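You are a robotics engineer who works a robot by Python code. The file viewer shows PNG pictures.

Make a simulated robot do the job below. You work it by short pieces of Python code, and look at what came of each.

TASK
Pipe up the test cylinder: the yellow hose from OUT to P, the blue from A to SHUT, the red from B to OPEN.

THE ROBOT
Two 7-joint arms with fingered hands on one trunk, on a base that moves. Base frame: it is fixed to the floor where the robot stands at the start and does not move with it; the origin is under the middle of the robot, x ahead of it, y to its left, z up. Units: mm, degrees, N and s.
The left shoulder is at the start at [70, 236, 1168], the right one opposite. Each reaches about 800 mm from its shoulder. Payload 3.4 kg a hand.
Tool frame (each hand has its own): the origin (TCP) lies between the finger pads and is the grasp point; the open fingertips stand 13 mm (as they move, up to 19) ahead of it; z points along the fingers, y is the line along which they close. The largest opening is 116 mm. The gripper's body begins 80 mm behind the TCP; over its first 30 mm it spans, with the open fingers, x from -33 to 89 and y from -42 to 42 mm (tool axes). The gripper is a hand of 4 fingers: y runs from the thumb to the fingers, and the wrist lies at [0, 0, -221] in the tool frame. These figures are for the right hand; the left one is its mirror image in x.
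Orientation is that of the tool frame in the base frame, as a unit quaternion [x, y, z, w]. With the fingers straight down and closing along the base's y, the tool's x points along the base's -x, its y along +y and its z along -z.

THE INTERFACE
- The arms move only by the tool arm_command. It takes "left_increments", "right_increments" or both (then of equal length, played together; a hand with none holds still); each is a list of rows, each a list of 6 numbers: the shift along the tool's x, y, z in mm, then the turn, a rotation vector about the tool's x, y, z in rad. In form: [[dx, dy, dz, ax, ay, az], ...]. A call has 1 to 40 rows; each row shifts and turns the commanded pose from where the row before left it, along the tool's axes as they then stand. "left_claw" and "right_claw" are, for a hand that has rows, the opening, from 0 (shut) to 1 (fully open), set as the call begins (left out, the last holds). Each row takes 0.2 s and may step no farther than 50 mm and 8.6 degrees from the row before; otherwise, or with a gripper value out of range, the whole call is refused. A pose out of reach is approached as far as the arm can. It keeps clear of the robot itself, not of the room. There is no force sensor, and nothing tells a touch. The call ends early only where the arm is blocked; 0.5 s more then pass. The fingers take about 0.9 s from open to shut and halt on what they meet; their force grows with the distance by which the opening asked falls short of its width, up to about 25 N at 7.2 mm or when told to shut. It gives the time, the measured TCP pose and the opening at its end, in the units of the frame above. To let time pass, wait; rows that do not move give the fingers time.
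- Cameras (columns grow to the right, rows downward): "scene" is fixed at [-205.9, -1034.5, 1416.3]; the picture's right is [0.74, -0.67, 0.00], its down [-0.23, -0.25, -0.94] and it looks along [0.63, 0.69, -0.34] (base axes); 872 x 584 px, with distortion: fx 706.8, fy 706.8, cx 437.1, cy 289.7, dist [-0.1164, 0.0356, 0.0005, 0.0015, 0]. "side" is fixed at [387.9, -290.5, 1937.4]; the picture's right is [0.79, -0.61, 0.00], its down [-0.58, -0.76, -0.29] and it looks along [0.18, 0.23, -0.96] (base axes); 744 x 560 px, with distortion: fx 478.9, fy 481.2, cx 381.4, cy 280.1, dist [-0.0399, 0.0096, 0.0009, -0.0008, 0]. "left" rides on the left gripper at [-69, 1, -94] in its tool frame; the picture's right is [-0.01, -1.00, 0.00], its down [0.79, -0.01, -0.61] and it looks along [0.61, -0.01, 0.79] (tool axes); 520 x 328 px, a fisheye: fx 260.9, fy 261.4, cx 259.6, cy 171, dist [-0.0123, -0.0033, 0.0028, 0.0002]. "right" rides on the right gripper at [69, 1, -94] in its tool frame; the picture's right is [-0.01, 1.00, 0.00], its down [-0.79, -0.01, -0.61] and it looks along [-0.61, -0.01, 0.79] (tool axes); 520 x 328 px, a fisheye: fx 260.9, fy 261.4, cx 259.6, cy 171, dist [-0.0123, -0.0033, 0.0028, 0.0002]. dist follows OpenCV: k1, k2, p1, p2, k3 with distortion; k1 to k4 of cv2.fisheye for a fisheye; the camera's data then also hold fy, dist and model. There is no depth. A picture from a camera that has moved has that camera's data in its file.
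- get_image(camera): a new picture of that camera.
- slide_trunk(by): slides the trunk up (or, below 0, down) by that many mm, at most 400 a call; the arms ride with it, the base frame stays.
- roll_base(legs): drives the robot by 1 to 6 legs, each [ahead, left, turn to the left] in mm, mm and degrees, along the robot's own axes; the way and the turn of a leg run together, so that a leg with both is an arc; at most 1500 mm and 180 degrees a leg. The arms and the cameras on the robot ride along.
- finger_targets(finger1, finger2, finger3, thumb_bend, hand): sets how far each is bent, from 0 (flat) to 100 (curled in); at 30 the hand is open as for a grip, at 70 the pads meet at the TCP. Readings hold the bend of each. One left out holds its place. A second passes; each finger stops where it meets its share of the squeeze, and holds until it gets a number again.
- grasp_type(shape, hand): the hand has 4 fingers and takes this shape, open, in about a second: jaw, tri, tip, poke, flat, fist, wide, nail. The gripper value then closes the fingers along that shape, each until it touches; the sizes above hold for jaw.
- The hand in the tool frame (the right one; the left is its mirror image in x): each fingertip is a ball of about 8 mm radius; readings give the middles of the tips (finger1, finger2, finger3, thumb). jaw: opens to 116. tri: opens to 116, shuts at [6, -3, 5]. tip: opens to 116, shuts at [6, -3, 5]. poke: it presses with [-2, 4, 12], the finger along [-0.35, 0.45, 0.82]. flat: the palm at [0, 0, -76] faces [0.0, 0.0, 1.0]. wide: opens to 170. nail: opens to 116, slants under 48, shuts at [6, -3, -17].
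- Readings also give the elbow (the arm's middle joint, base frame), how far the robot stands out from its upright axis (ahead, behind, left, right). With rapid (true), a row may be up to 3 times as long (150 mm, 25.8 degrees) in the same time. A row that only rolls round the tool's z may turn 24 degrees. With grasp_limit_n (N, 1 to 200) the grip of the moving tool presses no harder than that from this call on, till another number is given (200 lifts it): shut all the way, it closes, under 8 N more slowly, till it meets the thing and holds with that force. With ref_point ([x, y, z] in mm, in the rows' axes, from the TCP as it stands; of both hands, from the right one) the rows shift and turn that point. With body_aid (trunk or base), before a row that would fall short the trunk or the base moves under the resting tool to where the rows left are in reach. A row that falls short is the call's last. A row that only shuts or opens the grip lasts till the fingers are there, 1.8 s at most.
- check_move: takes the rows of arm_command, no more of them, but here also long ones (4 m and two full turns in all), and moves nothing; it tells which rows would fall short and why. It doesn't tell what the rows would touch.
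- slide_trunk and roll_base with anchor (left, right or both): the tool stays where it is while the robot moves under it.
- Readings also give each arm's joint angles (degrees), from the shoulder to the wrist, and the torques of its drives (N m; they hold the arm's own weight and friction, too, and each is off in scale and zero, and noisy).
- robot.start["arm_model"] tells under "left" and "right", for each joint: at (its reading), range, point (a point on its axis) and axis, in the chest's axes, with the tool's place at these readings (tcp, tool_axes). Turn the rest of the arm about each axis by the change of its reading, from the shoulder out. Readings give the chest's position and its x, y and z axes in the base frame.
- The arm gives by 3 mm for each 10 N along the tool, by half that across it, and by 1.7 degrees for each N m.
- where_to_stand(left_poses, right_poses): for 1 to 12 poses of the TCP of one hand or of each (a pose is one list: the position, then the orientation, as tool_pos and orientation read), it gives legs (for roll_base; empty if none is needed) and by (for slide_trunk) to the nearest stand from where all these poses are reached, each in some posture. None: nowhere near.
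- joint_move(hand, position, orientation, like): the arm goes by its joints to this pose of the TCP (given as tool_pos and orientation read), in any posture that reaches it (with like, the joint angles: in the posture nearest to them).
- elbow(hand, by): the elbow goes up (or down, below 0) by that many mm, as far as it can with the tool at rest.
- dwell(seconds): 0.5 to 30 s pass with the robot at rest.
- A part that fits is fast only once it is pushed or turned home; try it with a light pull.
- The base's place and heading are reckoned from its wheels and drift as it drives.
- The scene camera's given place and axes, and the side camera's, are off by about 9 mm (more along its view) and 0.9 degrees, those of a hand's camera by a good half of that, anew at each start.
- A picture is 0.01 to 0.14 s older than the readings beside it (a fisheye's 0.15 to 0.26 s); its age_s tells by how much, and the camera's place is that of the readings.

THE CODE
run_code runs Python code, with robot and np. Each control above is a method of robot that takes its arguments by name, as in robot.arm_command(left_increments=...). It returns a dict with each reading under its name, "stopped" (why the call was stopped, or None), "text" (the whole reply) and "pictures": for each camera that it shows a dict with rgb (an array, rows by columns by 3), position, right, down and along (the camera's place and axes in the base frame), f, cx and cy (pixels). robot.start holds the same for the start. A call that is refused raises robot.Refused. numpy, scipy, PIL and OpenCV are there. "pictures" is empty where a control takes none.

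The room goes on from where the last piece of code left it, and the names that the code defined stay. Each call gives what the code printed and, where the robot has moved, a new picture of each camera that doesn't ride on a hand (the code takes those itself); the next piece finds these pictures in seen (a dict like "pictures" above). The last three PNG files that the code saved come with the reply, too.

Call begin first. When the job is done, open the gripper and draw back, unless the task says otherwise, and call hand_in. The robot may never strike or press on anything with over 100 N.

Request:
begin()

```text
The code runs in /workdir/runs/start0.
clock: 0.0
left_tool_pos: [387.4, 137.7, 1209.0]
left_orientation: [0.0, 1.0, 0.0, 0.0]
left_opening: 115.9
left_shape: jaw
left_bend: [30.0, 30.0, 30.0, 30.0]
left_fingertips: [[-19.2, 66.3, 4.4], [18.9, 66.1, 5.3], [19.6, -65.3, 4.8], [-19.1, -65.7, 4.5]]
left_joint angles: [119.5, 37.8, -77.2, 98.2, -59.9, 115.2, -19.9]
left_joint torques: [9.99, -0.62, 4.16, -1.95, -0.07, 0.03, 0.03]
left_elbow: [270.0, 383.7, 1288.3]
right_tool_pos: [370.2, -175.0, 1155.7]
right_orientation: [0.0, 1.0, 0.001, -0.001]
right_opening: 116.1
right_shape: jaw
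right_bend: [30.0, 30.0, 30.0, 30.0]
right_fingertips: [[17.8, 66.3, 5.2], [-18.4, 66.7, 4.6], [-18.5, -65.6, 5.4], [18.6, -65.8, 4.7]]
right_joint angles: [-10.8, 146.5, 37.4, 112.3, -33.3, 81.7, 133.2]
right_joint torques: [6.47, 1.94, 2.97, -4.64, 0.0, 0.01, -0.03]
right_elbow: [137.4, -371.6, 1393.5]
trunk travel left (down, up): [-675.0, 265.0]
robot x, y, heading: [-1.4, 0.1, -0.3]
stands out: [484.0, 263.0, 451.0, 447.0]
chest position: [1.9, -0.5, 1168.6]
chest axes: [[1.0, 0.0, -0.0022], [0.0, 1.0, 0.0001], [0.0022, -0.0001, 1.0]]
at 0 s; pictures: scene, side
```

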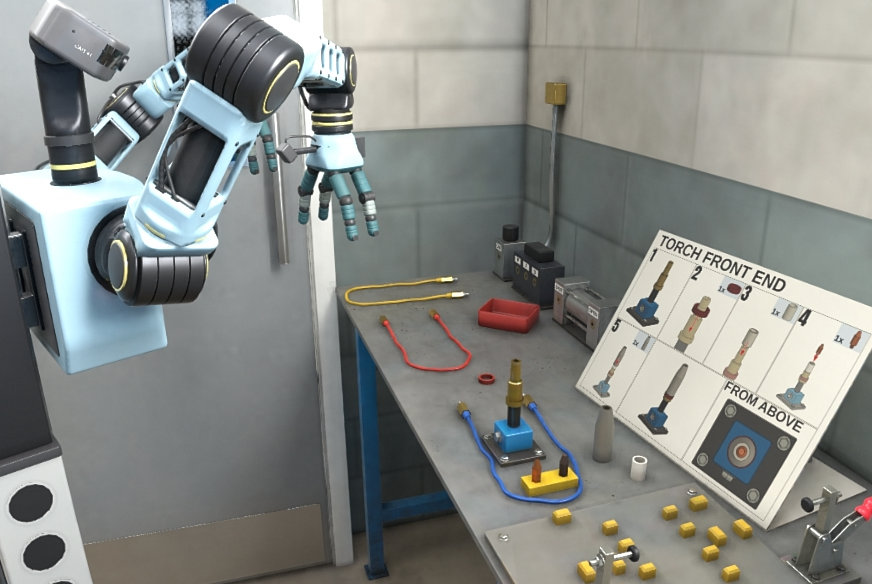

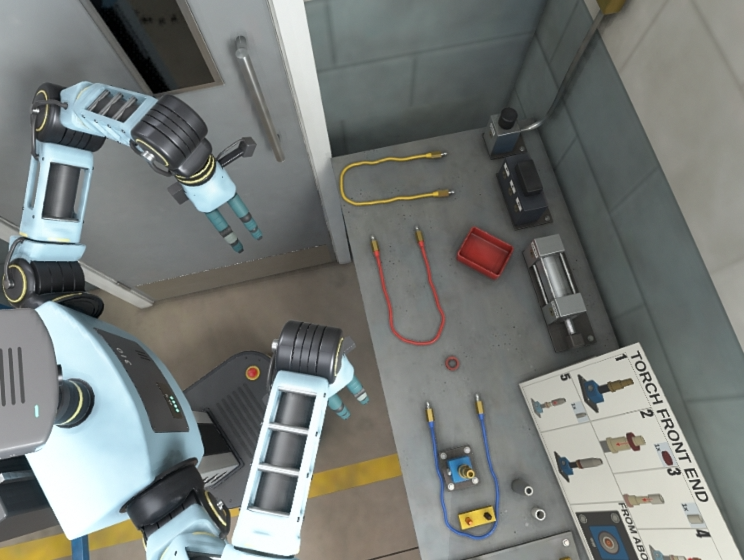

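```python
import numpy as np, cv2
from PIL import Image
print(robot.start.keys())
print(robot.start['arm_model'])
P=robot.start['pictures']
for k,v in P.items():
    print(k,{a:(b if a!='rgb' else b.shape) for a,b in v.items()})
def crop(img,box,s,name):
    x0,y0,x1,y1=box
    im=cv2.resize(img[y0:y1,x0:x1],None,fx=s,fy=s,interpolation=cv2.INTER_CUBIC)
    Image.fromarray(im).save(name)
crop(P['scene']['rgb'],(330,200,650,520),3.5,'a.png')
crop(P['side']['rgb'],(320,90,640,400),3.5,'b.png')
```

```text
dict_keys(['stopped', 'text', 'clock', 'left_tool_pos', 'left_orientation', 'left_opening', 'left_shape', 'left_bend', 'left_fingertips', 'left_joint angles', 'left_joint torques', 'left_elbow', 'right_tool_pos', 'right_orientation', 'right_opening', 'right_shape', 'right_bend', 'right_fingertips', 'right_joint angles', 'right_joint torques', 'right_elbow', 'trunk travel left (down, up)', 'robot x, y, heading', 'stands out', 'chest position', 'chest axes', 'pictures', 'arm_model'])
{'left': {'at': [119.49, 37.77, -77.24, 98.17, -59.93, 115.16, -19.94], 'range': [[-66.0, 170.0], [-23.0, 147.0], [-147.0, 147.0], [2.0, 144.0], [-164.0, 164.0], [-115.0, 115.0], [-172.0, 172.0]], 'point': [[67.4, 169.3, 0.2], [67.4, 236.2, 0.2], [123.8, 286.4, 32.3], [267.1, 381.6, 121.0], [318.2, 313.3, 175.6], [381.9, 137.8, 263.6], [382.1, 137.8, 208.6]], 'axis': [[0.0, -1.0, 0.0001], [-0.4942, 0.0001, 0.8693], [-0.6872, -0.6125, -0.3906], [0.5996, -0.1746, -0.781], [-0.3083, 0.8502, -0.4268], [0.9396, 0.3423, 0.0032], [-0.0036, 0.0005, 1.0]], 'slides': [False, False, False, False, False, False, False], 'tcp': [382.7, 137.7, 42.2], 'tool_axes': [[-1.0, -0.0014, -0.0036], [-0.0014, 1.0, -0.0005], [0.0036, -0.0005, -1.0]]}, 'right': {'at': [-10.77, 146.55, 37.43, 112.27, -33.31, 81.68, 133.23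], 'range': [[-66.0, 170.0], [-23.0, 147.0], [-147.0, 147.0], [2.0, 144.0], [-164.0, 164.0], [-115.0, 115.0], [-172.0, 172.0]], 'point': [[67.4, -169.1, 0.3], [67.4, -236.0, 0.3], [80.1, -281.2, 67.5], [133.7, -372.2, 229.8], [217.0, -315.5, 239.7], [365.8, -175.5, 210.5], [366.0, -175.4, 155.5]], 'axis': [[0.0, -1.0, 0.0001], [-0.9828, 0.0, 0.1847], [0.1541, -0.5512, 0.82], [-0.5165, 0.6626, 0.5424], [0.7211, 0.6782, -0.1418], [-0.6853, 0.7283, -0.0015], [0.0031, 0.0009, -1.0]], 'slides': [False, False, False, False, False, False, False], 'tcp': [366.5, -175.3, -10.9], 'tool_axes': [[-1.0, -0.0005, -0.0031], [-0.0005, 1.0, 0.0009], [0.0031, 0.0009, -1.0]]}}
scene {'position': array([ -205.9, -1034.5,  1416.3]), 'right': array([ 0.7383, -0.6745,  0.    ]), 'down': array([-0.2277, -0.2492, -0.9413]), 'along': array([ 0.6349,  0.695 , -0.3375]), 'f': 706.8, 'cx': 437.1, 'cy': 289.7, 'fy': 706.8, 'dist': array([-0.1164,  0.0356,  0.0005,  0.0015,  0.    ]), 'model': 'radial', 'age_s': 0.027, 'rgb': (584, 872, 3)}
right {'position': array([ 302.7, -174.4, 1250.5]), 'right': array([0.0076, 1.    , 0.0012]), 'down': array([ 0.7955, -0.0069,  0.6059]), 'along': array([ 0.6059, -0.0036, -0.7956]), 'f': 260.9, 'cx': 259.6, 'cy': 171.0, 'fy': 261.4, 'dist': array([-0.0123, -0.0033,  0.0028,  0.0002]), 'model': 'fisheye', 'age_s': 0.192, 'rgb': (328, 520, 3)}
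left {'position': array([ 457.6,  139.8, 1303.3]), 'right': array([ 1.040e-02, -9.999e-01,  4.000e-04]), 'down': array([-0.7942, -0.008 ,  0.6075]), 'along': array([-0.6075, -0.0065, -0.7943]), 'f': 260.9, 'cx': 259.6, 'cy': 171.0, 'fy': 261.4, 'dist': array([-0.0123, -0.0033,  0.0028,  0.0002]), 'model': 'fisheye', 'age_s': 0.21, 'rgb': (328, 520, 3)}
side {'position': array([ 387.9, -290.5, 1937.4]), 'right': array([ 0.7919, -0.6106,  0.    ]), 'down': array([-0.5835, -0.7567, -0.2949]), 'along': array([ 0.1801,  0.2335, -0.9555]), 'f': 478.9, 'cx': 381.4, 'cy': 280.1, 'fy': 481.2, 'dist': array([-0.0399,  0.0096,  0.0009, -0.0008,  0.    ]), 'model': 'radial', 'age_s': 0.054, 'rgb': (560, 744, 3)}
at 0 s; pictures: a.png, b.png
```

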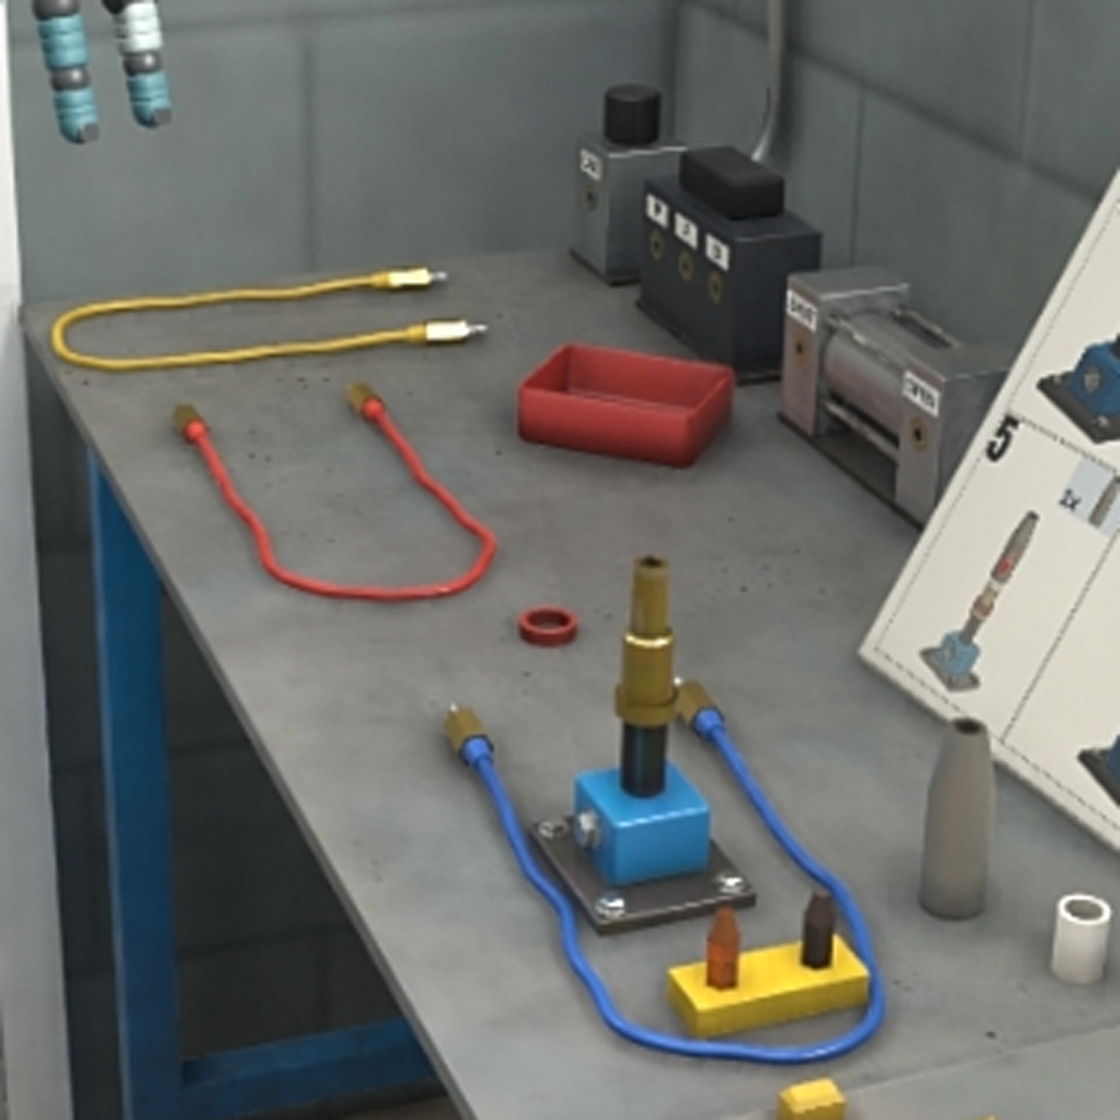

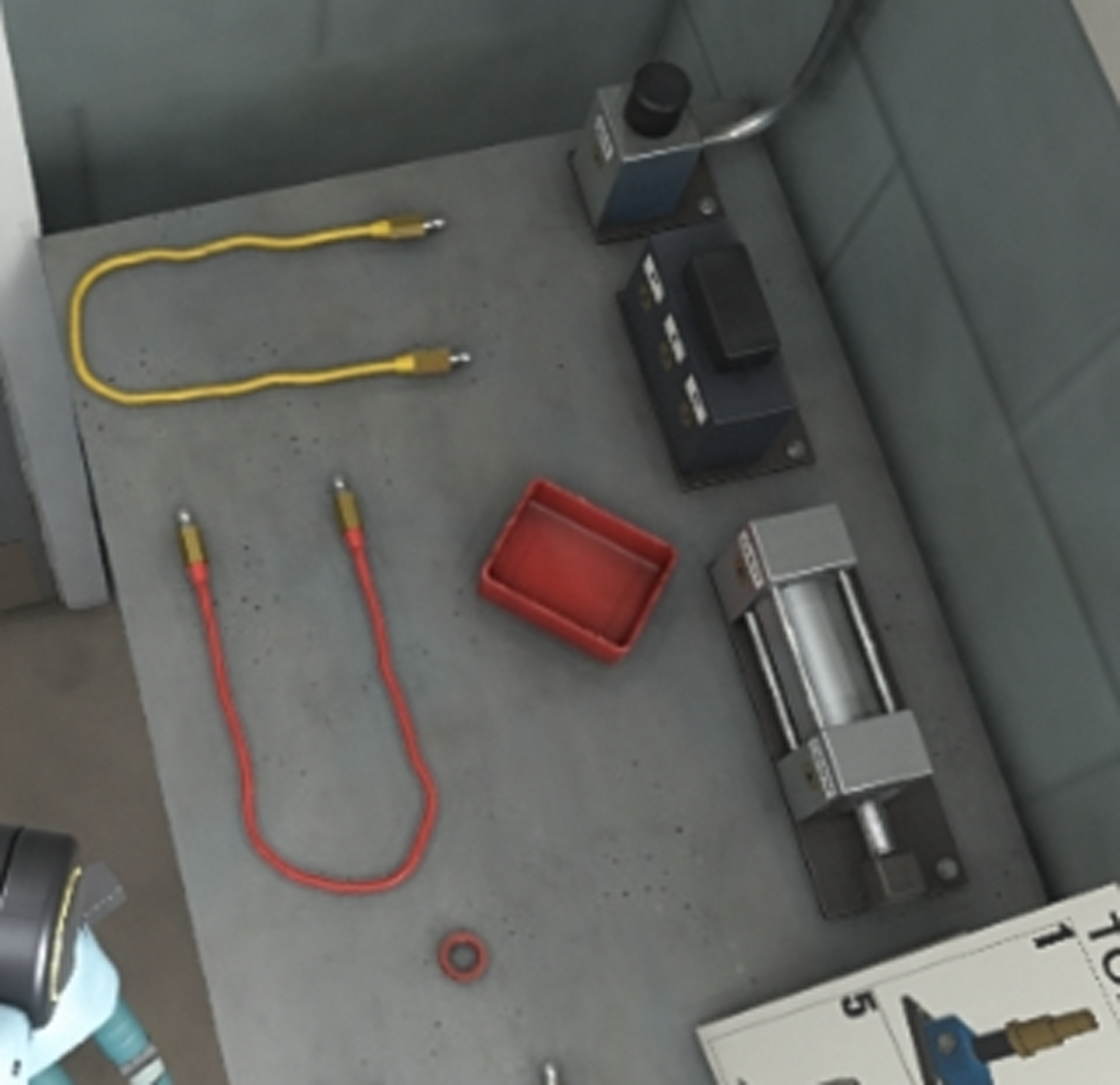

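```python
from scipy.spatial.transform import Rotation as Rot
np.set_printoptions(precision=1,suppress=True,linewidth=160)
def Kof(c): return np.array([[c['f'],0,c['cx']],[0,c['fy'],c['cy']],[0,0,1.]])
def Rof(c): return np.array([c['right'],c['down'],c['along']],float)
def ray(c,uv):
    p=np.array(uv,float).reshape(-1,1,2)
    if c['model']=='fisheye': n=cv2.fisheye.undistortPoints(p,Kof(c),np.array(c['dist'],float))
    else: n=cv2.undistortPoints(p,Kof(c),np.array(c['dist'],float))
    n=n.reshape(-1,2); d=np.c_[n,np.ones(len(n))]@Rof(c)
    d/=np.linalg.norm(d,axis=1)[:,None]
    return d[0] if np.ndim(uv)==1 else d
def proj(c,X):
    X=np.array(X,float); one=X.ndim==1
    q=(X.reshape(-1,3)-c['position'])@Rof(c).T
    if c['model']=='fisheye':
        r=np.hypot(q[:,0],q[:,1]); th=np.arctan2(r,q[:,2]); k=c['dist']
        td=th*(1+k[0]*th**2+k[1]*th**4+k[2]*th**6+k[3]*th**8)
        s=td/np.maximum(r,1e-9)
        uv=np.c_[c['f']*q[:,0]*s+c['cx'],c['fy']*q[:,1]*s+c['cy']]
    else:
        uv=cv2.projectPoints(q.reshape(-1,1,3),np.zeros(3),np.zeros(3),Kof(c),np.array(c['dist'],float))[0].reshape(-1,2)
    return uv[0] if one else uv
def tri(obs):
    A=np.zeros((3,3));b=np.zeros(3)
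    for c,uv in obs:
        d=ray(c,uv);M=np.eye(3)-np.outer(d,d);A+=M;b+=M@c['position']
    X=np.linalg.solve(A,b)
    return X,[np.round(proj(c,X)-uv,1) for c,uv in obs]
def onz(c,uv,z):
    d=ray(c,uv); t=(z-c['position'][2])/d[...,2]
    return c['position']+d*np.array(t)[...,None]
S0,D0=P['scene'],P['side']
def sa(x,y): return np.array([330+(x+.5)/3.5-.5,200+(y+.5)/3.5-.5])
def sb(x,y): return np.array([320+(x+.5)/3.5-.5,90+(y+.5)/3.5-.5])
pts={'y1tip':((447,276),(444,224)),'y1body':((408,277),(405,227)),'y2tip':((487,329),(470,357)),'y2body':((446,331),(431,361)),
'r1body':((186,420),(191,543)),'r2body':((362,398),(347,511)),'ring':((548,622),(463,957)),
'OUT':((591,198),(598,160)),'P':((656,245),(646,296)),'A':((686,266),(666,355)),'B':((716,288),(687,415)),
'SHUT':((800,348),(741,571)),'OPEN':((919,435),(811,777)),'corner':((22,308),(42,240)),'knob':((633,94),(661,85))}
for k,(a,b) in pts.items():
    print(k,*tri([(S0,sa(*a)),(D0,sb(*b))]))
```

```text
y1tip [931.7 138.6 859.6] [array([-0.4, -0. ]), array([ 0.3, -0. ])]
y1body [907.2 153.2 860.8] [array([-0.6,  0. ]), array([ 0.6, -0. ])]
y2tip [876.9  44.2 859.2] [array([-0.5, -0. ]), array([ 0.4, -0. ])]
y2body [852.6  58.3 859.9] [array([-0.6,  0. ]), array([0.6, 0. ])]
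r1body [632.4  53.2 859.2] [array([-0.5, -0. ]), array([0.5, 0. ])]
r2body [731.8   5.7 860.6] [array([-0.4, -0. ]), array([0.3, 0. ])]
ring [ 599.  -277.8  859.5] [array([-0.8,  0. ]), array([0.6, 0. ])]
OUT [1028.8   93.2  906.8] [array([-0.1, -0. ]), array([ 0.1, -0. ])]
P [982.4  -8.7 906.9] [array([-0.1, -0. ]), array([ 0.1, -0. ])]
A [963.  -51.2 907. ] [array([-0.3, -0. ]), array([ 0.3, -0. ])]
B [943.6 -93.2 907.3] [array([-0.2, -0. ]), array([ 0.2, -0. ])]
SHUT [ 895.6 -198.   907.9] [array([-0.2, -0. ]), array([0.2, 0. ])]
OPEN [ 836.  -326.8  908.5] [array([-0.1, -0. ]), array([0.1, 0. ])]
corner [693.6 314.6 847. ] [array([-0.7, -0.1]), array([0.6, 0. ])]
knob [1058.    84.   978.8] [array([-0.4,  0. ]), array([ 0.4, -0. ])]
at 0 s; pictures: none, as the robot has not moved
```

```python
th=np.radians(-24.8); U=np.array([np.cos(th),np.sin(th),0]); V=np.array([-np.sin(th),np.cos(th),0]); Z=np.array([0,0,1.])
def toB(X): X=np.array(X); return np.array([X@U,X@V,X[...,2]]).T
def frB(b): b=np.array(b,float); return b[...,0:1]*U+b[...,1:2]*V+b[...,2:3]*Z
for k,(a,b) in pts.items():
    print(k,toB(tri([(S0,sa(*a)),(D0,sb(*b))])[0]))
def plan(c,z,ur=(400,1050),vr=(-600,650),s=1.0,name='plan.png',step=50):
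    us=np.arange(ur[1],ur[0],-1/s); vs=np.arange(vr[1],vr[0],-1/s)
    uu,vv=np.meshgrid(us,vs,indexing='ij')
    X=frB(np.stack([uu,vv,np.full_like(uu,z)],-1)).reshape(-1,3)
    uv=proj(c,X).reshape(len(us),len(vs),2).astype(np.float32)
    im=cv2.remap(c['rgb'],uv[...,0],uv[...,1],cv2.INTER_CUBIC).copy()
    ov=im.copy()
    for u in range(int(np.ceil(ur[0]/step)*step),int(ur[1]),step):
        y=int((ur[1]-u)*s); cv2.line(ov,(0,y),(im.shape[1],y),(255,255,255),1); cv2.putText(im,str(u),(2,y-2),0,0.4,(0,255,0),1);cv2.putText(ov,str(u),(2,y-2),0,0.4,(0,255,0),1)
    for v in range(int(np.ceil(vr[0]/step)*step),int(vr[1]),step):
        x=int((vr[1]-v)*s); cv2.line(ov,(x,0),(x,im.shape[0]),(255,255,255),1); cv2.putText(im,str(v),(x+2,12),0,0.4,(0,255,0),1);cv2.putText(ov,str(v),(x+2,12),0,0.4,(0,255,0),1)
    im=cv2.addWeighted(im,0.8,ov,0.2,0)
    if name: Image.fromarray(im).save(name)
    return im
plan(D0,855,s=1.1)
Image.fromarray(cv2.resize(np.vstack([P['left']['rgb'],P['right']['rgb']]),None,fx=1.7,fy=1.7,interpolation=cv2.INTER_CUBIC)).save('h.png')
```

```text
y1tip [787.6 516.6 859.6]
y1body [759.2 519.6 860.8]
y2tip [777.5 408.  859.2]
y2body [749.5 410.6 859.9]
r1body [551.8 313.5 859.2]
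r2body [661.9 312.2 860.6]
ring [660.3  -0.9 859.5]
OUT [894.8 516.1 906.8]
P [895.5 404.1 906.9]
A [895.7 357.5 907. ]
B [895.6 311.2 907.3]
SHUT [896.1 195.9 907.9]
OPEN [895.9  54.  908.5]
corner [497.7 576.5 847. ]
knob [925.2 520.  978.8]
at 0 s; pictures: plan.png, h.png
```

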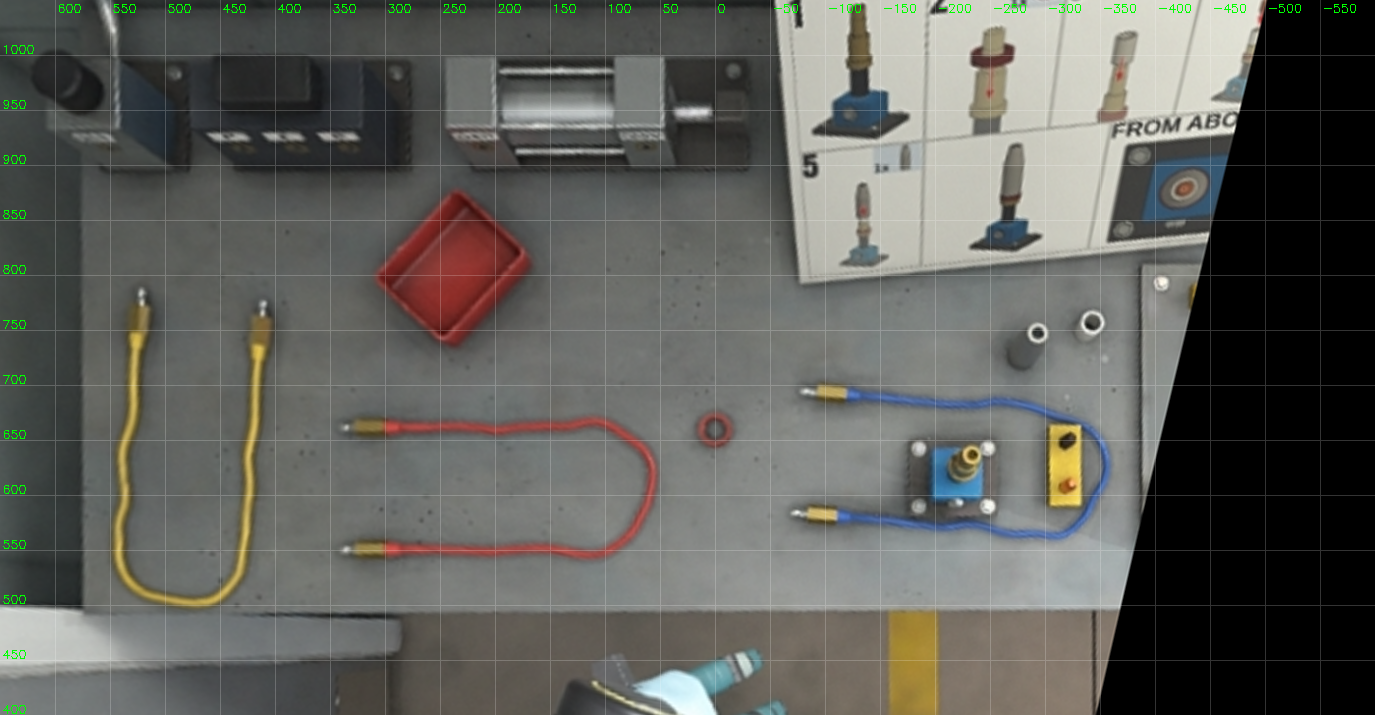

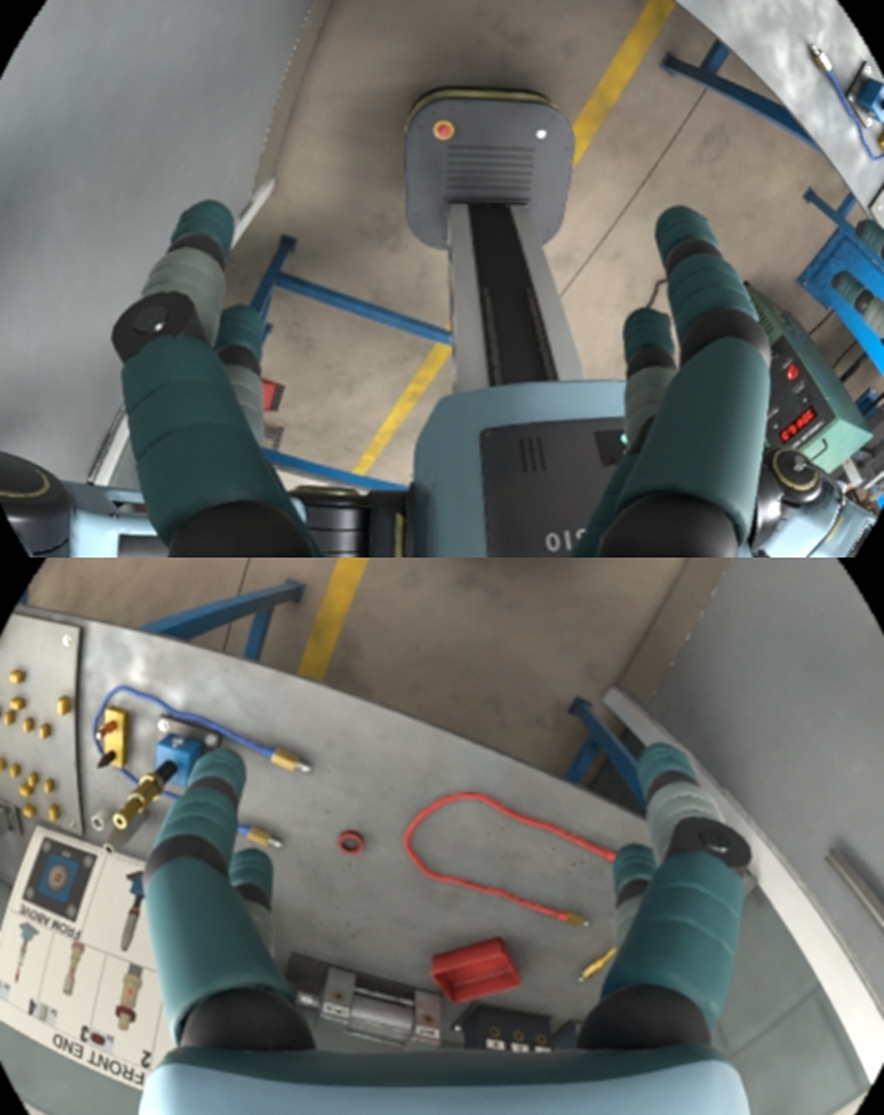

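```python
import time
for k,(a,b) in {'handle_low':((284,263),(281,159)),'torch_top':((516,361),(471,473)),'nozzle_top':((606,407),(529,490)),'tray_c1':(sa(572,347),sb(541,480)),'tray_c2':(sa(733,367),sb(677,552)),'tray_c3':(sa(692,420),sb(617,648)),'tray_c4':(sa(520,388),sb(483,570)),
   'board_bl':((574,386),(519,383)),'board_tl':((660,230),(638,343)),'cyl_top':(sa(786,277),sb(750,522)),'valve_top':(sa(736,236),sb(712,430)),'box':((556,92),(611,2))}.items():
    X,e=tri([(S0,np.array(a,float)),(D0,np.array(b,float))]); print(k,toB(X),e)
for uv in [(150,308),(335,262),(348,263),(250,283)]:
    print(uv,toB(onz(D0,uv,0)))
for uv in [(330,556),(376,578),(90,583)]:
    print(uv,toB(onz(S0,uv,0)))
ims=[]
for sh in ['tri','tip','nail','jaw']:
    r=robot.grasp_type(shape=sh,hand='right')
    print(sh,r['right_opening'],r['right_fingertips'])
    row=[]
    for cl in [0.3,0.12]:
        r=robot.arm_command(right_increments=[[0]*6]*3,right_claw=cl)
        print('  ',cl,r['right_opening'],r['right_fingertips'],r['right_bend'])
        row.append(robot.get_image(camera='right')['pictures']['right']['rgb'])
    ims.append(np.hstack(row))
Image.fromarray(np.vstack(ims)).save('h.png')
```

```text
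handle_low [376.6 551.  929. ] [array([-0.5, -0.1]), array([0.5, 0. ])]
torch_top [ 618.1 -215.5  994.5] [array([-0.3, -0. ]), array([0.2, 0. ])]
nozzle_top [ 728.9 -278.4  936.3] [array([-0.3,  0. ]), array([0.2, 0.1])]
tray_c1 [792.3 295.7 884.8] [array([-0.2, -0. ]), array([ 0.2, -0. ])]
tray_c2 [866.2 223.6 889.2] [array([-0.5,  0. ]), array([0.4, 0. ])]
tray_c3 [811.9 168.9 882.6] [array([-1.8,  0.3]), array([1.6, 0.1])]
tray_c4 [736.8 241.5 884.5] [array([-0.6,  0. ]), array([0.5, 0. ])]
board_bl [792.9 -76.3 858.8] [array([ 0.2, -0.1]), array([-0.2, -0. ])]
board_tl [ 940.4  -64.7 1118.2] [array([ 0.2, -0.1]), array([-0.2, -0. ])]
cyl_top [895.6 215.6 946. ] [array([ 0.3, -0.1]), array([-0.3, -0. ])]
valve_top [891.  279.5 951.7] [array([-0.6,  0.1]), array([0.6, 0. ])]
box [1018.8  493.1 1301.4] [array([ 0.1, -0.1]), array([-0.2, -0. ])]
(150, 308) [-365.8  579.     0. ]
(335, 262) [431.  604.9   0. ]
(348, 263) [484.4 588.1   0. ]
(250, 283) [ 61.4 593.3  -0. ]
(330, 556) [445.9 637.2   0. ]
(376, 578) [553.9 509.4   0. ]
(90, 583) [-229.5  706.2    0. ]
tri 116.1 [[17.8, 66.3, 5.2], [-18.4, 66.7, 4.6], [-18.5, -65.6, 5.4], [18.6, -65.8, 4.7]]
   0.3 34.4 [[19.0, 24.7, 5.5], [-18.3, 24.6, 5.6], [-19.0, -25.5, 4.7], [18.7, -26.4, 4.6]] [58.0, 58.0, 58.0, 58.0]
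   0.12 14.6 [[19.6, 15.2, 4.5], [-19.2, 15.4, 4.7], [-18.7, -14.9, 3.5], [19.1, -14.7, 3.2]] [66.0, 66.0, 66.0, 65.0]
tip 114.3 [[18.7, 63.6, 4.3], [-19.5, 64.1, 5.4], [-19.2, -64.2, 5.2], [19.5, -64.3, 4.7]]
   0.3 34.5 [[19.4, 24.7, 4.1], [-19.1, 24.8, 3.9], [-19.5, -24.2, 4.3], [19.2, -25.9, 5.1]] [58.0, 58.0, 58.0, 58.0]
   0.12 12.8 [[19.1, 15.7, 5.0], [-19.1, 14.4, 5.2], [-18.6, -14.2, 4.7], [18.0, -14.3, 4.4]] [65.0, 65.0, 65.0, 65.0]
nail 116.1 [[19.1, 64.7, 4.7], [-19.0, 64.8, 6.0], [-19.6, -64.3, 5.8], [19.3, -64.9, 5.2]]
   0.3 34.3 [[18.9, 23.7, -17.4], [-19.3, 24.0, -17.5], [-19.2, -23.3, -17.2], [19.9, -25.0, -17.1]] [62.0, 62.0, 62.0, 48.0]
   0.12 13.6 [[18.3, 15.0, -17.3], [-19.1, 14.7, -16.5], [-18.9, -15.5, -17.6], [18.4, -14.7, -16.8]] [71.0, 71.0, 71.0, 48.0]
jaw 112.7 [[18.7, 63.8, 5.3], [-19.0, 63.1, 5.2], [-19.4, -63.0, 5.0], [19.1, -65.7, 4.0]]
   0.3 34.8 [[19.5, 25.3, 5.1], [-19.2, 24.9, 5.7], [-18.9, -24.5, 4.7], [18.7, -25.5, 5.8]] [58.0, 58.0, 58.0, 58.0]
   0.12 13.7 [[18.9, 15.7, 3.3], [-19.6, 14.9, 5.8], [-19.0, -15.0, 4.6], [18.3, -15.3, 5.1]] [65.0, 65.0, 65.0, 65.0]
at 20 s; pictures: scene, side, h.png
```

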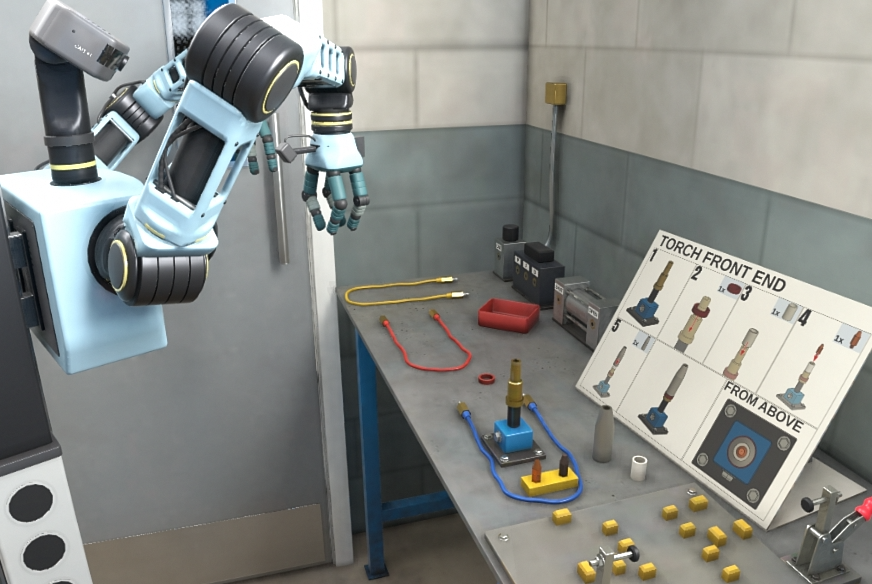

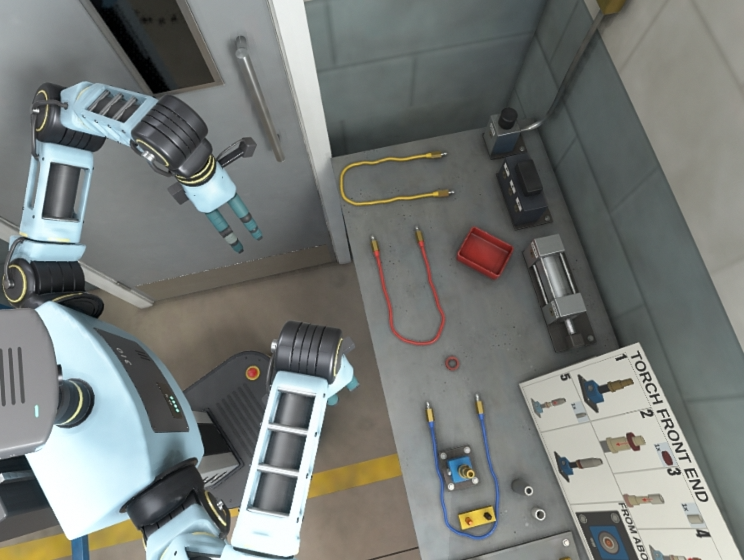

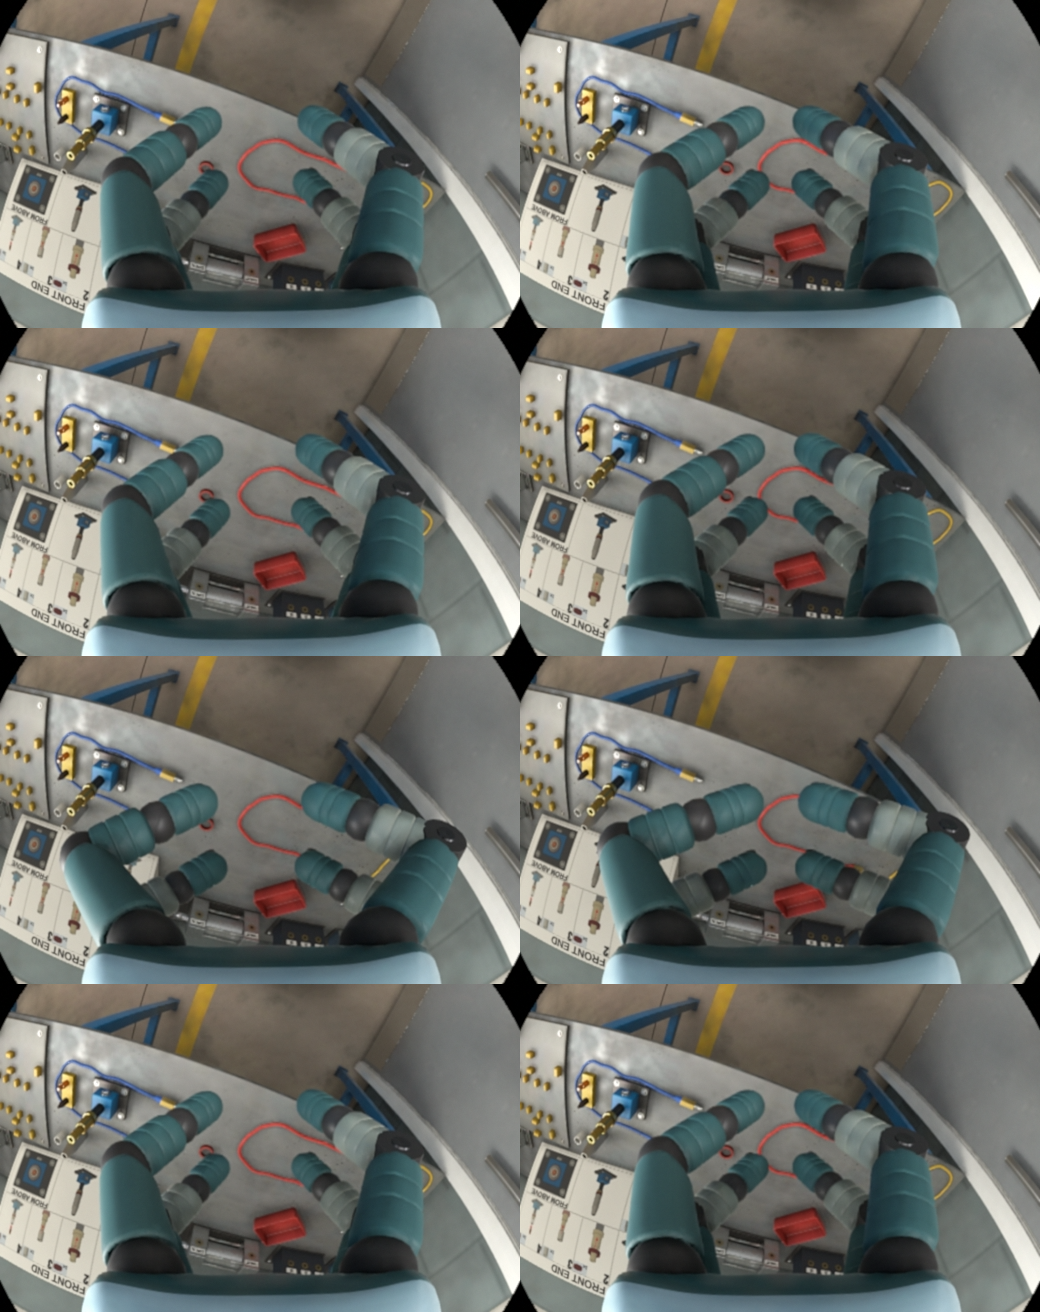

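```python
def onplane(c,uv,n,d0):
    d=ray(c,uv); n=np.array(n,float); t=(d0-c['position']@n)/(d@n); return c['position']+d*np.array(t)[...,None]
for y in (-130,-170):
    print(y,[onplane(S0,uv,[0,1,0],y) for uv in [(166,347),(68,373),(160,305)]])
for z in (200,300): print(z,[onz(D0,uv,z) for uv in [(240,352),(270,352),(180,392)]])
L0=P['left']
for z in (200,300): print(z,[onz(L0,np.array(uv)/1.7,z) for uv in [(490,90),(405,150),(575,150),(490,250)]])
AM=robot.start['arm_model']
def fk(h,q):
    m=AM[h]; R=np.eye(3); t=np.zeros(3); js=[]
    for i in range(7):
        p=np.array(m['point'][i]); a=np.array(m['axis'][i]); a=a/np.linalg.norm(a)
        js.append(R@p+t)
        Ri=Rot.from_rotvec(a*np.radians(q[i]-m['at'][i])).as_matrix()
        t=t+R@(p-Ri@p); R=R@Ri
    return R@np.array(m['tcp'])+t, R@np.array(m['tool_axes']).T, np.array(js)
from scipy.optimize import least_squares
def ik_all(h,p,R,n=60,seed=0):
    rng=np.random.default_rng(seed); rg=np.array(AM[h]['range']); out=[]
    for k in range(n):
        q0=rng.uniform(rg[:,0],rg[:,1])
        def f(q):
            a,b,_=fk(h,q); return np.r_[a-p,200*Rot.from_matrix(b@R.T).as_rotvec()]
        s=least_squares(f,q0,bounds=(rg[:,0],rg[:,1]),max_nfev=60)
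        if s.cost<0.5:
            out.append((np.min(np.minimum(s.x-rg[:,0],rg[:,1]-s.x)),s.x,fk(h,s.x)[2][3]))
    out.sort(key=lambda a:-a[0]); return out
def Rdown(h,yaw):
    # plug direction yaw (deg, in the frame used); camera behind
    d=np.array([np.cos(np.radians(yaw)),np.sin(np.radians(yaw)),0]); x=-d if h=='right' else d; z=np.array([0,0,-1.])
    return np.array([x,np.cross(z,x),z]).T
t0=time.time()
for dz in (0,120):
  for nm,b in (('OUT',(858,516,912)),('y2',(725,410,864))):
    p=np.array([b[0]-300,b[1]-130,b[2]-1168-dz])
    o=ik_all('left',p,Rdown('left',0),n=20)
    print(dz,nm)
    for m,q,e in o[:5]: print('   ',round(m),q,e)
print(time.time()-t0)
```

```text
-130 [array([ 109.6, -130. , 1016. ]), array([ -23.4, -130. , 1019. ]), array([ 109.7, -130. , 1078.5])]
-170 [array([  95.7, -170. , 1033.7]), array([ -31.5, -170. , 1036.6]), array([  95.7, -170. , 1093.5])]
200 [array([141.3, 232.6, 200. ]), array([228.3, 165.8, 200. ]), array([-107.3,  243.7,  200. ])]
300 [array([155.5, 202.5, 300. ]), array([237.5, 139.6, 300. ]), array([-78.8, 212.9, 300. ])]
200 [array([237.1,  17.1, 200. ]), array([ 72.3, 229.9, 200. ]), array([  88.6, -220.7,  200. ]), array([-234.1,  -11.1,  200. ])]
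300 [array([257.1,  28.2, 300. ]), array([107.2, 221.7, 300. ]), array([ 122., -188.,  300.]), array([-171.4,    2.6,  300. ])]
0 OUT
    19 [ 69.3  49.4 -61.8  66.5  72.9 -95.7 -77. ] [256.7 427.4 -56.4]
    15 [  63.1   46.6  -50.    66.6 -114.8  100.   101.4] [257.8 419.7 -75.4]
    13 [ 110.6   -8.2  134.2   66.6 -128.7  -64.8 -131.1] [330.4 217.5  78.3]
    12 [106.7 -11.4 126.5  66.5  59.7  68.5  46.2] [333.2 204.7  63.1]
    6 [ 94.6 -17.  104.7  66.5  80.4  79.7  42. ] [336.6 182.4  15.3]
0 y2
    32 [  97.8   65.  -114.2  112.4  -93.4   73.   137.2] [207.  473.    7.8]
    7 [  25.3   48.3  -26.1  112.4 -123.3  108.1  125.7] [ 172.8  431.8 -161.8]
    7 [-46.8 140.4  17.5 112.3 -66.7  43.8 131.2] [243.4 404.1 128.5]
    4 [  22.9   44.7  -22.2  112.3   53.1 -111.   -56.5] [ 171.   420.7 -175.5]
    2 [ 122.7   54.3 -145.4  112.4  -81.5   58.1  136.5] [225.3 448.8  74.2]
120 OUT
    28 [  51.6   39.8  -46.6   56.4 -122.4   86.9   96.4] [ 254.9  395.3 -122.8]
    20 [ 43.7  30.3 -21.7  56.4  36.6 -94.5 -90.8] [ 253.8  364.9 -155.7]
    10 [ 79.  -12.7 102.9  56.3  90.6  71.4  45.1] [334.2 203.1 -57.6]
120 y2
    32 [  28.7   53.   -49.6  100.6 -124.3   83.2  127. ] [ 171.6  441.3 -150.4]
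    12 [   7.7   23.9  -10.6  100.6   25.5 -103.   -75.8] [ 129.6  342.  -245.9]
    5 [   7.    20.    -7.5  100.6 -158.6  104.5  100.9] [ 127.8  326.3 -252.5]
    2 [ 101.7   45.9 -144.9  100.6  -89.3   43.1  140.2] [270.  421.2  18.7]
    1 [ 14.  -22.4  26.6 100.6 153.2 102.5  60.8] [ 155.3  143.7 -243.4]
16.924506187438965
at 20 s; pictures: none, as the robot has not moved
```

```python
ST={}
def upd(r):
    for k,v in r.items():
        if k not in ('pictures','text'): ST[k]=v
    if r.get('stopped'): print('STOPPED:',r['stopped'])
    return r
def pose(h): return np.array(ST[h+'_tool_pos'],float),Rot.from_quat(ST[h+'_orientation']).as_matrix()
RB=np.array([U,V,Z])  # base->bench
def poseB(h):
    p,R=pose(h); return RB@p,RB@R
def show():
    for h in ('left','right'):
        p,R=poseB(h); print(h,p,'x',np.round(R[:,0],3).tolist(),'z',np.round(R[:,2],3).tolist(),'op',ST[h+'_opening'],'elb',toB(ST[h+'_elbow']),'q',ST[h+'_joint angles'])
    print('base',ST['robot x, y, heading'],'chest',toB(ST['chest position']),'t',ST['clock'])
upd(robot.arm_command(right_increments=[[0]*6]*2,right_claw=0.6,left_increments=[[0]*6]*2,left_claw=0.6))
upd(robot.slide_trunk(by=120))
r=upd(robot.roll_base(legs=[[0,0,-24.5],[280,40,0]]))
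print(r['text']); show()
```

```text
clock: 28.0
left_tool_pos: [674.7, -109.5, 1331.1]
left_orientation: [0.211, 0.977, 0.0, 0.0]
left_opening: 69.7
left_shape: jaw
left_bend: [46.0, 46.0, 46.0, 46.0]
left_fingertips: [[-18.8, 42.6, 4.5], [18.4, 41.3, 4.8], [18.6, -41.9, 5.1], [-18.7, -43.2, 4.7]]
left_joint angles: [119.7, 37.9, -77.2, 98.4, -59.6, 115.2, -19.7]
left_joint torques: [9.81, -1.07, 4.22, -1.81, -0.09, -0.01, 0.05]
left_elbow: [672.8, 161.0, 1409.4]
right_tool_pos: [530.3, -387.1, 1277.4]
right_orientation: [0.211, 0.978, 0.001, 0.001]
right_opening: 69.3
right_shape: jaw
right_bend: [46.0, 46.0, 46.0, 46.0]
right_fingertips: [[19.3, 41.8, 4.0], [-19.1, 41.5, 4.9], [-18.7, -42.1, 4.8], [19.2, -43.1, 4.8]]
right_joint angles: [-10.3, 146.5, 37.4, 112.5, -33.1, 81.9, 133.3]
right_joint torques: [5.92, 2.46, 2.59, -4.41, -0.07, -0.09, -0.05]
right_elbow: [239.2, -472.2, 1517.7]
trunk travel left (down, up): [-795.0, 145.0]
robot x, y, heading: [270.7, -74.5, -24.2]
stands out: [479.0, 263.0, 452.0, 447.0]
chest position: [269.4, -75.9, 1288.4]
chest axes: [[0.9108, -0.4128, -0.0005], [0.4128, 0.9108, -0.0002], [0.0005, 0.0, 1.0]]
left [ 658.4  183.6 1331.1] x [-1.0, -0.007, 0.0] z [0.0, 0.0, -1.0] op 69.7 elb [ 543.2  428.4 1409.4] q [119.7, 37.9, -77.2, 98.4, -59.6, 115.2, -19.7]
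right [ 643.8 -129.  1277.4] x [-1.0, -0.008, -0.002] z [0.002, 0.002, -1.0] op 69.3 elb [ 415.2 -328.3 1517.7] q [-10.3, 146.5, 37.4, 112.5, -33.1, 81.9, 133.3]
base [270.7, -74.5, -24.2] chest [ 276.4   44.1 1288.4] t 28.0
at 28 s; pictures: scene, side
```

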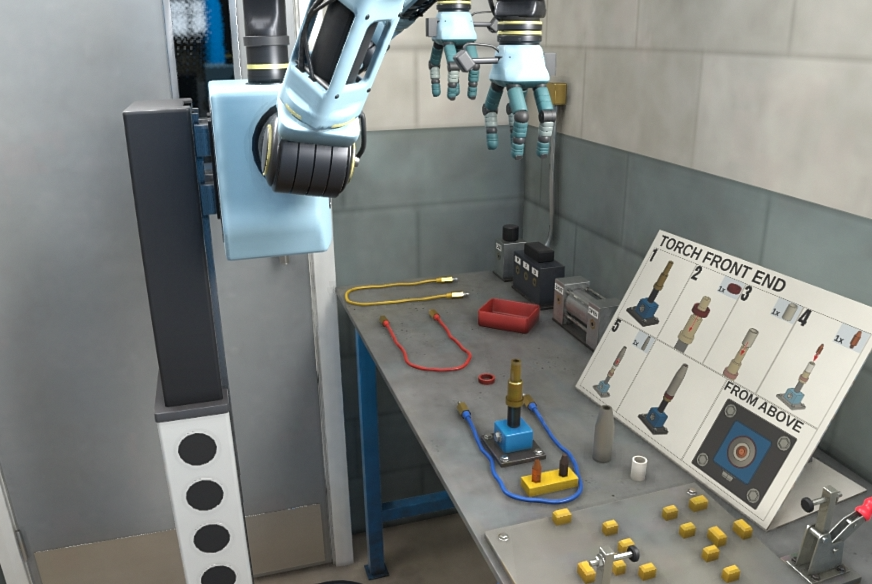

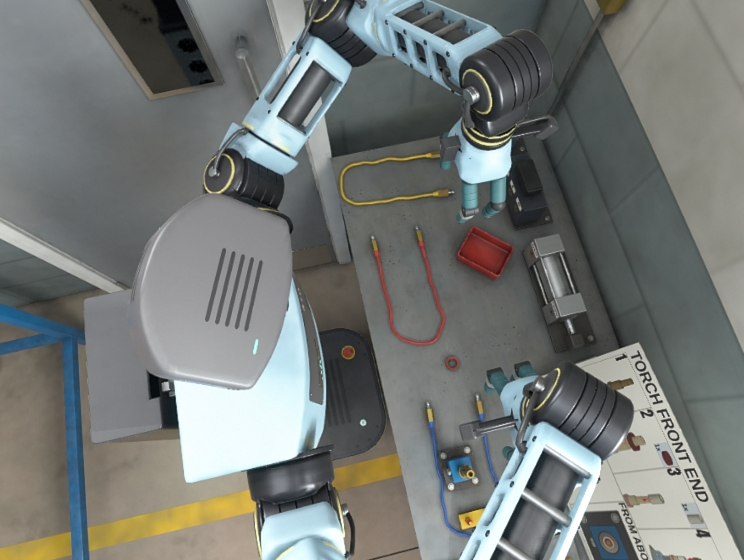

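```python
def rows_between(p0,R0,p1,R1,n):
    rv=Rot.from_matrix(R0.T@R1).as_rotvec(); rows=[]; R=R0
    for i in range(n):
        rows.append(list(R.T@(p1-p0)/n)+list(rv/n)); R=R@Rot.from_rotvec(rv/n).as_matrix()
    return rows
def nrows(p0,R0,p1,R1,step,astep):
    return max(1,int(np.ceil(max(np.linalg.norm(p1-p0)/step,np.degrees(Rot.from_matrix(R0.T@R1).magnitude())/astep))))
def go(left=None,right=None,step=25,astep=6,check=False,**kw):
    # targets (pos in bench axes, R in bench axes or None)
    T={}
    for h,t in (('left',left),('right',right)):
        if t is None: continue
        p0,R0=poseB(h); T[h]=(p0,R0,np.array(t[0],float) if t[0] is not None else p0,t[1] if t[1] is not None else R0)
    n=max(nrows(*t,step,astep) for t in T.values())
    rows={h:rows_between(*t,n) for h,t in T.items()}
    if check:
        r=robot.check_move(**{h+'_increments':rw[:40] for h,rw in rows.items()}); print(r['text']); return r
    for i in range(0,n,40):
        r=upd(robot.arm_command(**{h+'_increments':rw[i:i+40] for h,rw in rows.items()},**kw))
        if r['stopped']: break
    for h,t in T.items():
        p,R=poseB(h); e=np.linalg.norm(p-t[2]); a=np.degrees(Rot.from_matrix(R.T@t[3]).magnitude())
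        if e>3 or a>1.5: print('  off',h,p-t[2],round(a,1))
    return r
def rel(h,d,n=None,step=10,rot=None,**kw):
    p,R=poseB(h); d=np.array(d,float)
    R1=R if rot is None else Rot.from_rotvec(np.radians(rot)).as_matrix()@R
    n=n or nrows(p,R,p+d,R1,step,4)
    return upd(robot.arm_command(**{h+'_increments':rows_between(p,R,p+d,R1,n)},**kw))
def grip(h,mm,n=3,**kw):
    return upd(robot.arm_command(**{h+'_increments':[[0]*6]*n,h+'_claw':float(np.clip(mm/116,0,1))},**kw))
SH=[]
def snap(cam,wait=0.35):
    time.sleep(wait)
    r=robot.get_image(camera=cam); c=dict(r['pictures'][cam]); c['cam']=cam
    if cam in('left','right'):
        if cam+'_tool_pos' in r: upd(r)
        c['tp'],c['tR']=pose(cam)
    c['st']=dict(ST); c['id']=len(SH); SH.append(c); return c
def save(img,name='h.png',s=2.0):
    Image.fromarray(cv2.resize(img,None,fx=s,fy=s,interpolation=cv2.INTER_CUBIC)).save(name)
go(left=((680,250,1150),None)); show()
for yaw in (90,-90):
    p0,R0=poseB('left')
    print(yaw); go(left=(None,Rdown('left',yaw)),check=True)
r=robot.get_image(camera='left'); print(r.keys()); print(r['text'])
```

```text
left [ 681.   252.  1149.7] x [-1.0, -0.007, 0.002] z [-0.002, -0.002, -1.0] op 69.7 elb [ 501.8  495.1 1340.8] q [108.6, 58.0, -95.4, 118.2, -76.4, 94.5, -29.7]
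right [ 647.1 -129.2 1276.4] x [-1.0, -0.005, 0.0] z [0.0, 0.0, -1.0] op 69.3 elb [ 413.2 -328.3 1517.7] q [-10.5, 146.5, 37.3, 112.4, -33.1, 81.7, 133.2]
base [270.7, -74.6, -24.2] chest [ 278.3   43.6 1288.1] t 30.2
90
every row is in reach
left fingertips at the last pose, as now bent (base frame): [[755.0, -94.0, 1143.0], [770.0, -59.0, 1143.0], [694.0, -24.0, 1143.0], [677.0, -58.0, 1143.0]]
-90
every row is in reach
left fingertips at the last pose, as now bent (base frame): [[694.0, -24.0, 1143.0], [678.0, -59.0, 1143.0], [755.0, -94.0, 1143.0], [771.0, -60.0, 1143.0]]
dict_keys(['stopped', 'text', 'taken', 'pictures'])
taken
at 30 s; pictures: scene, side
```

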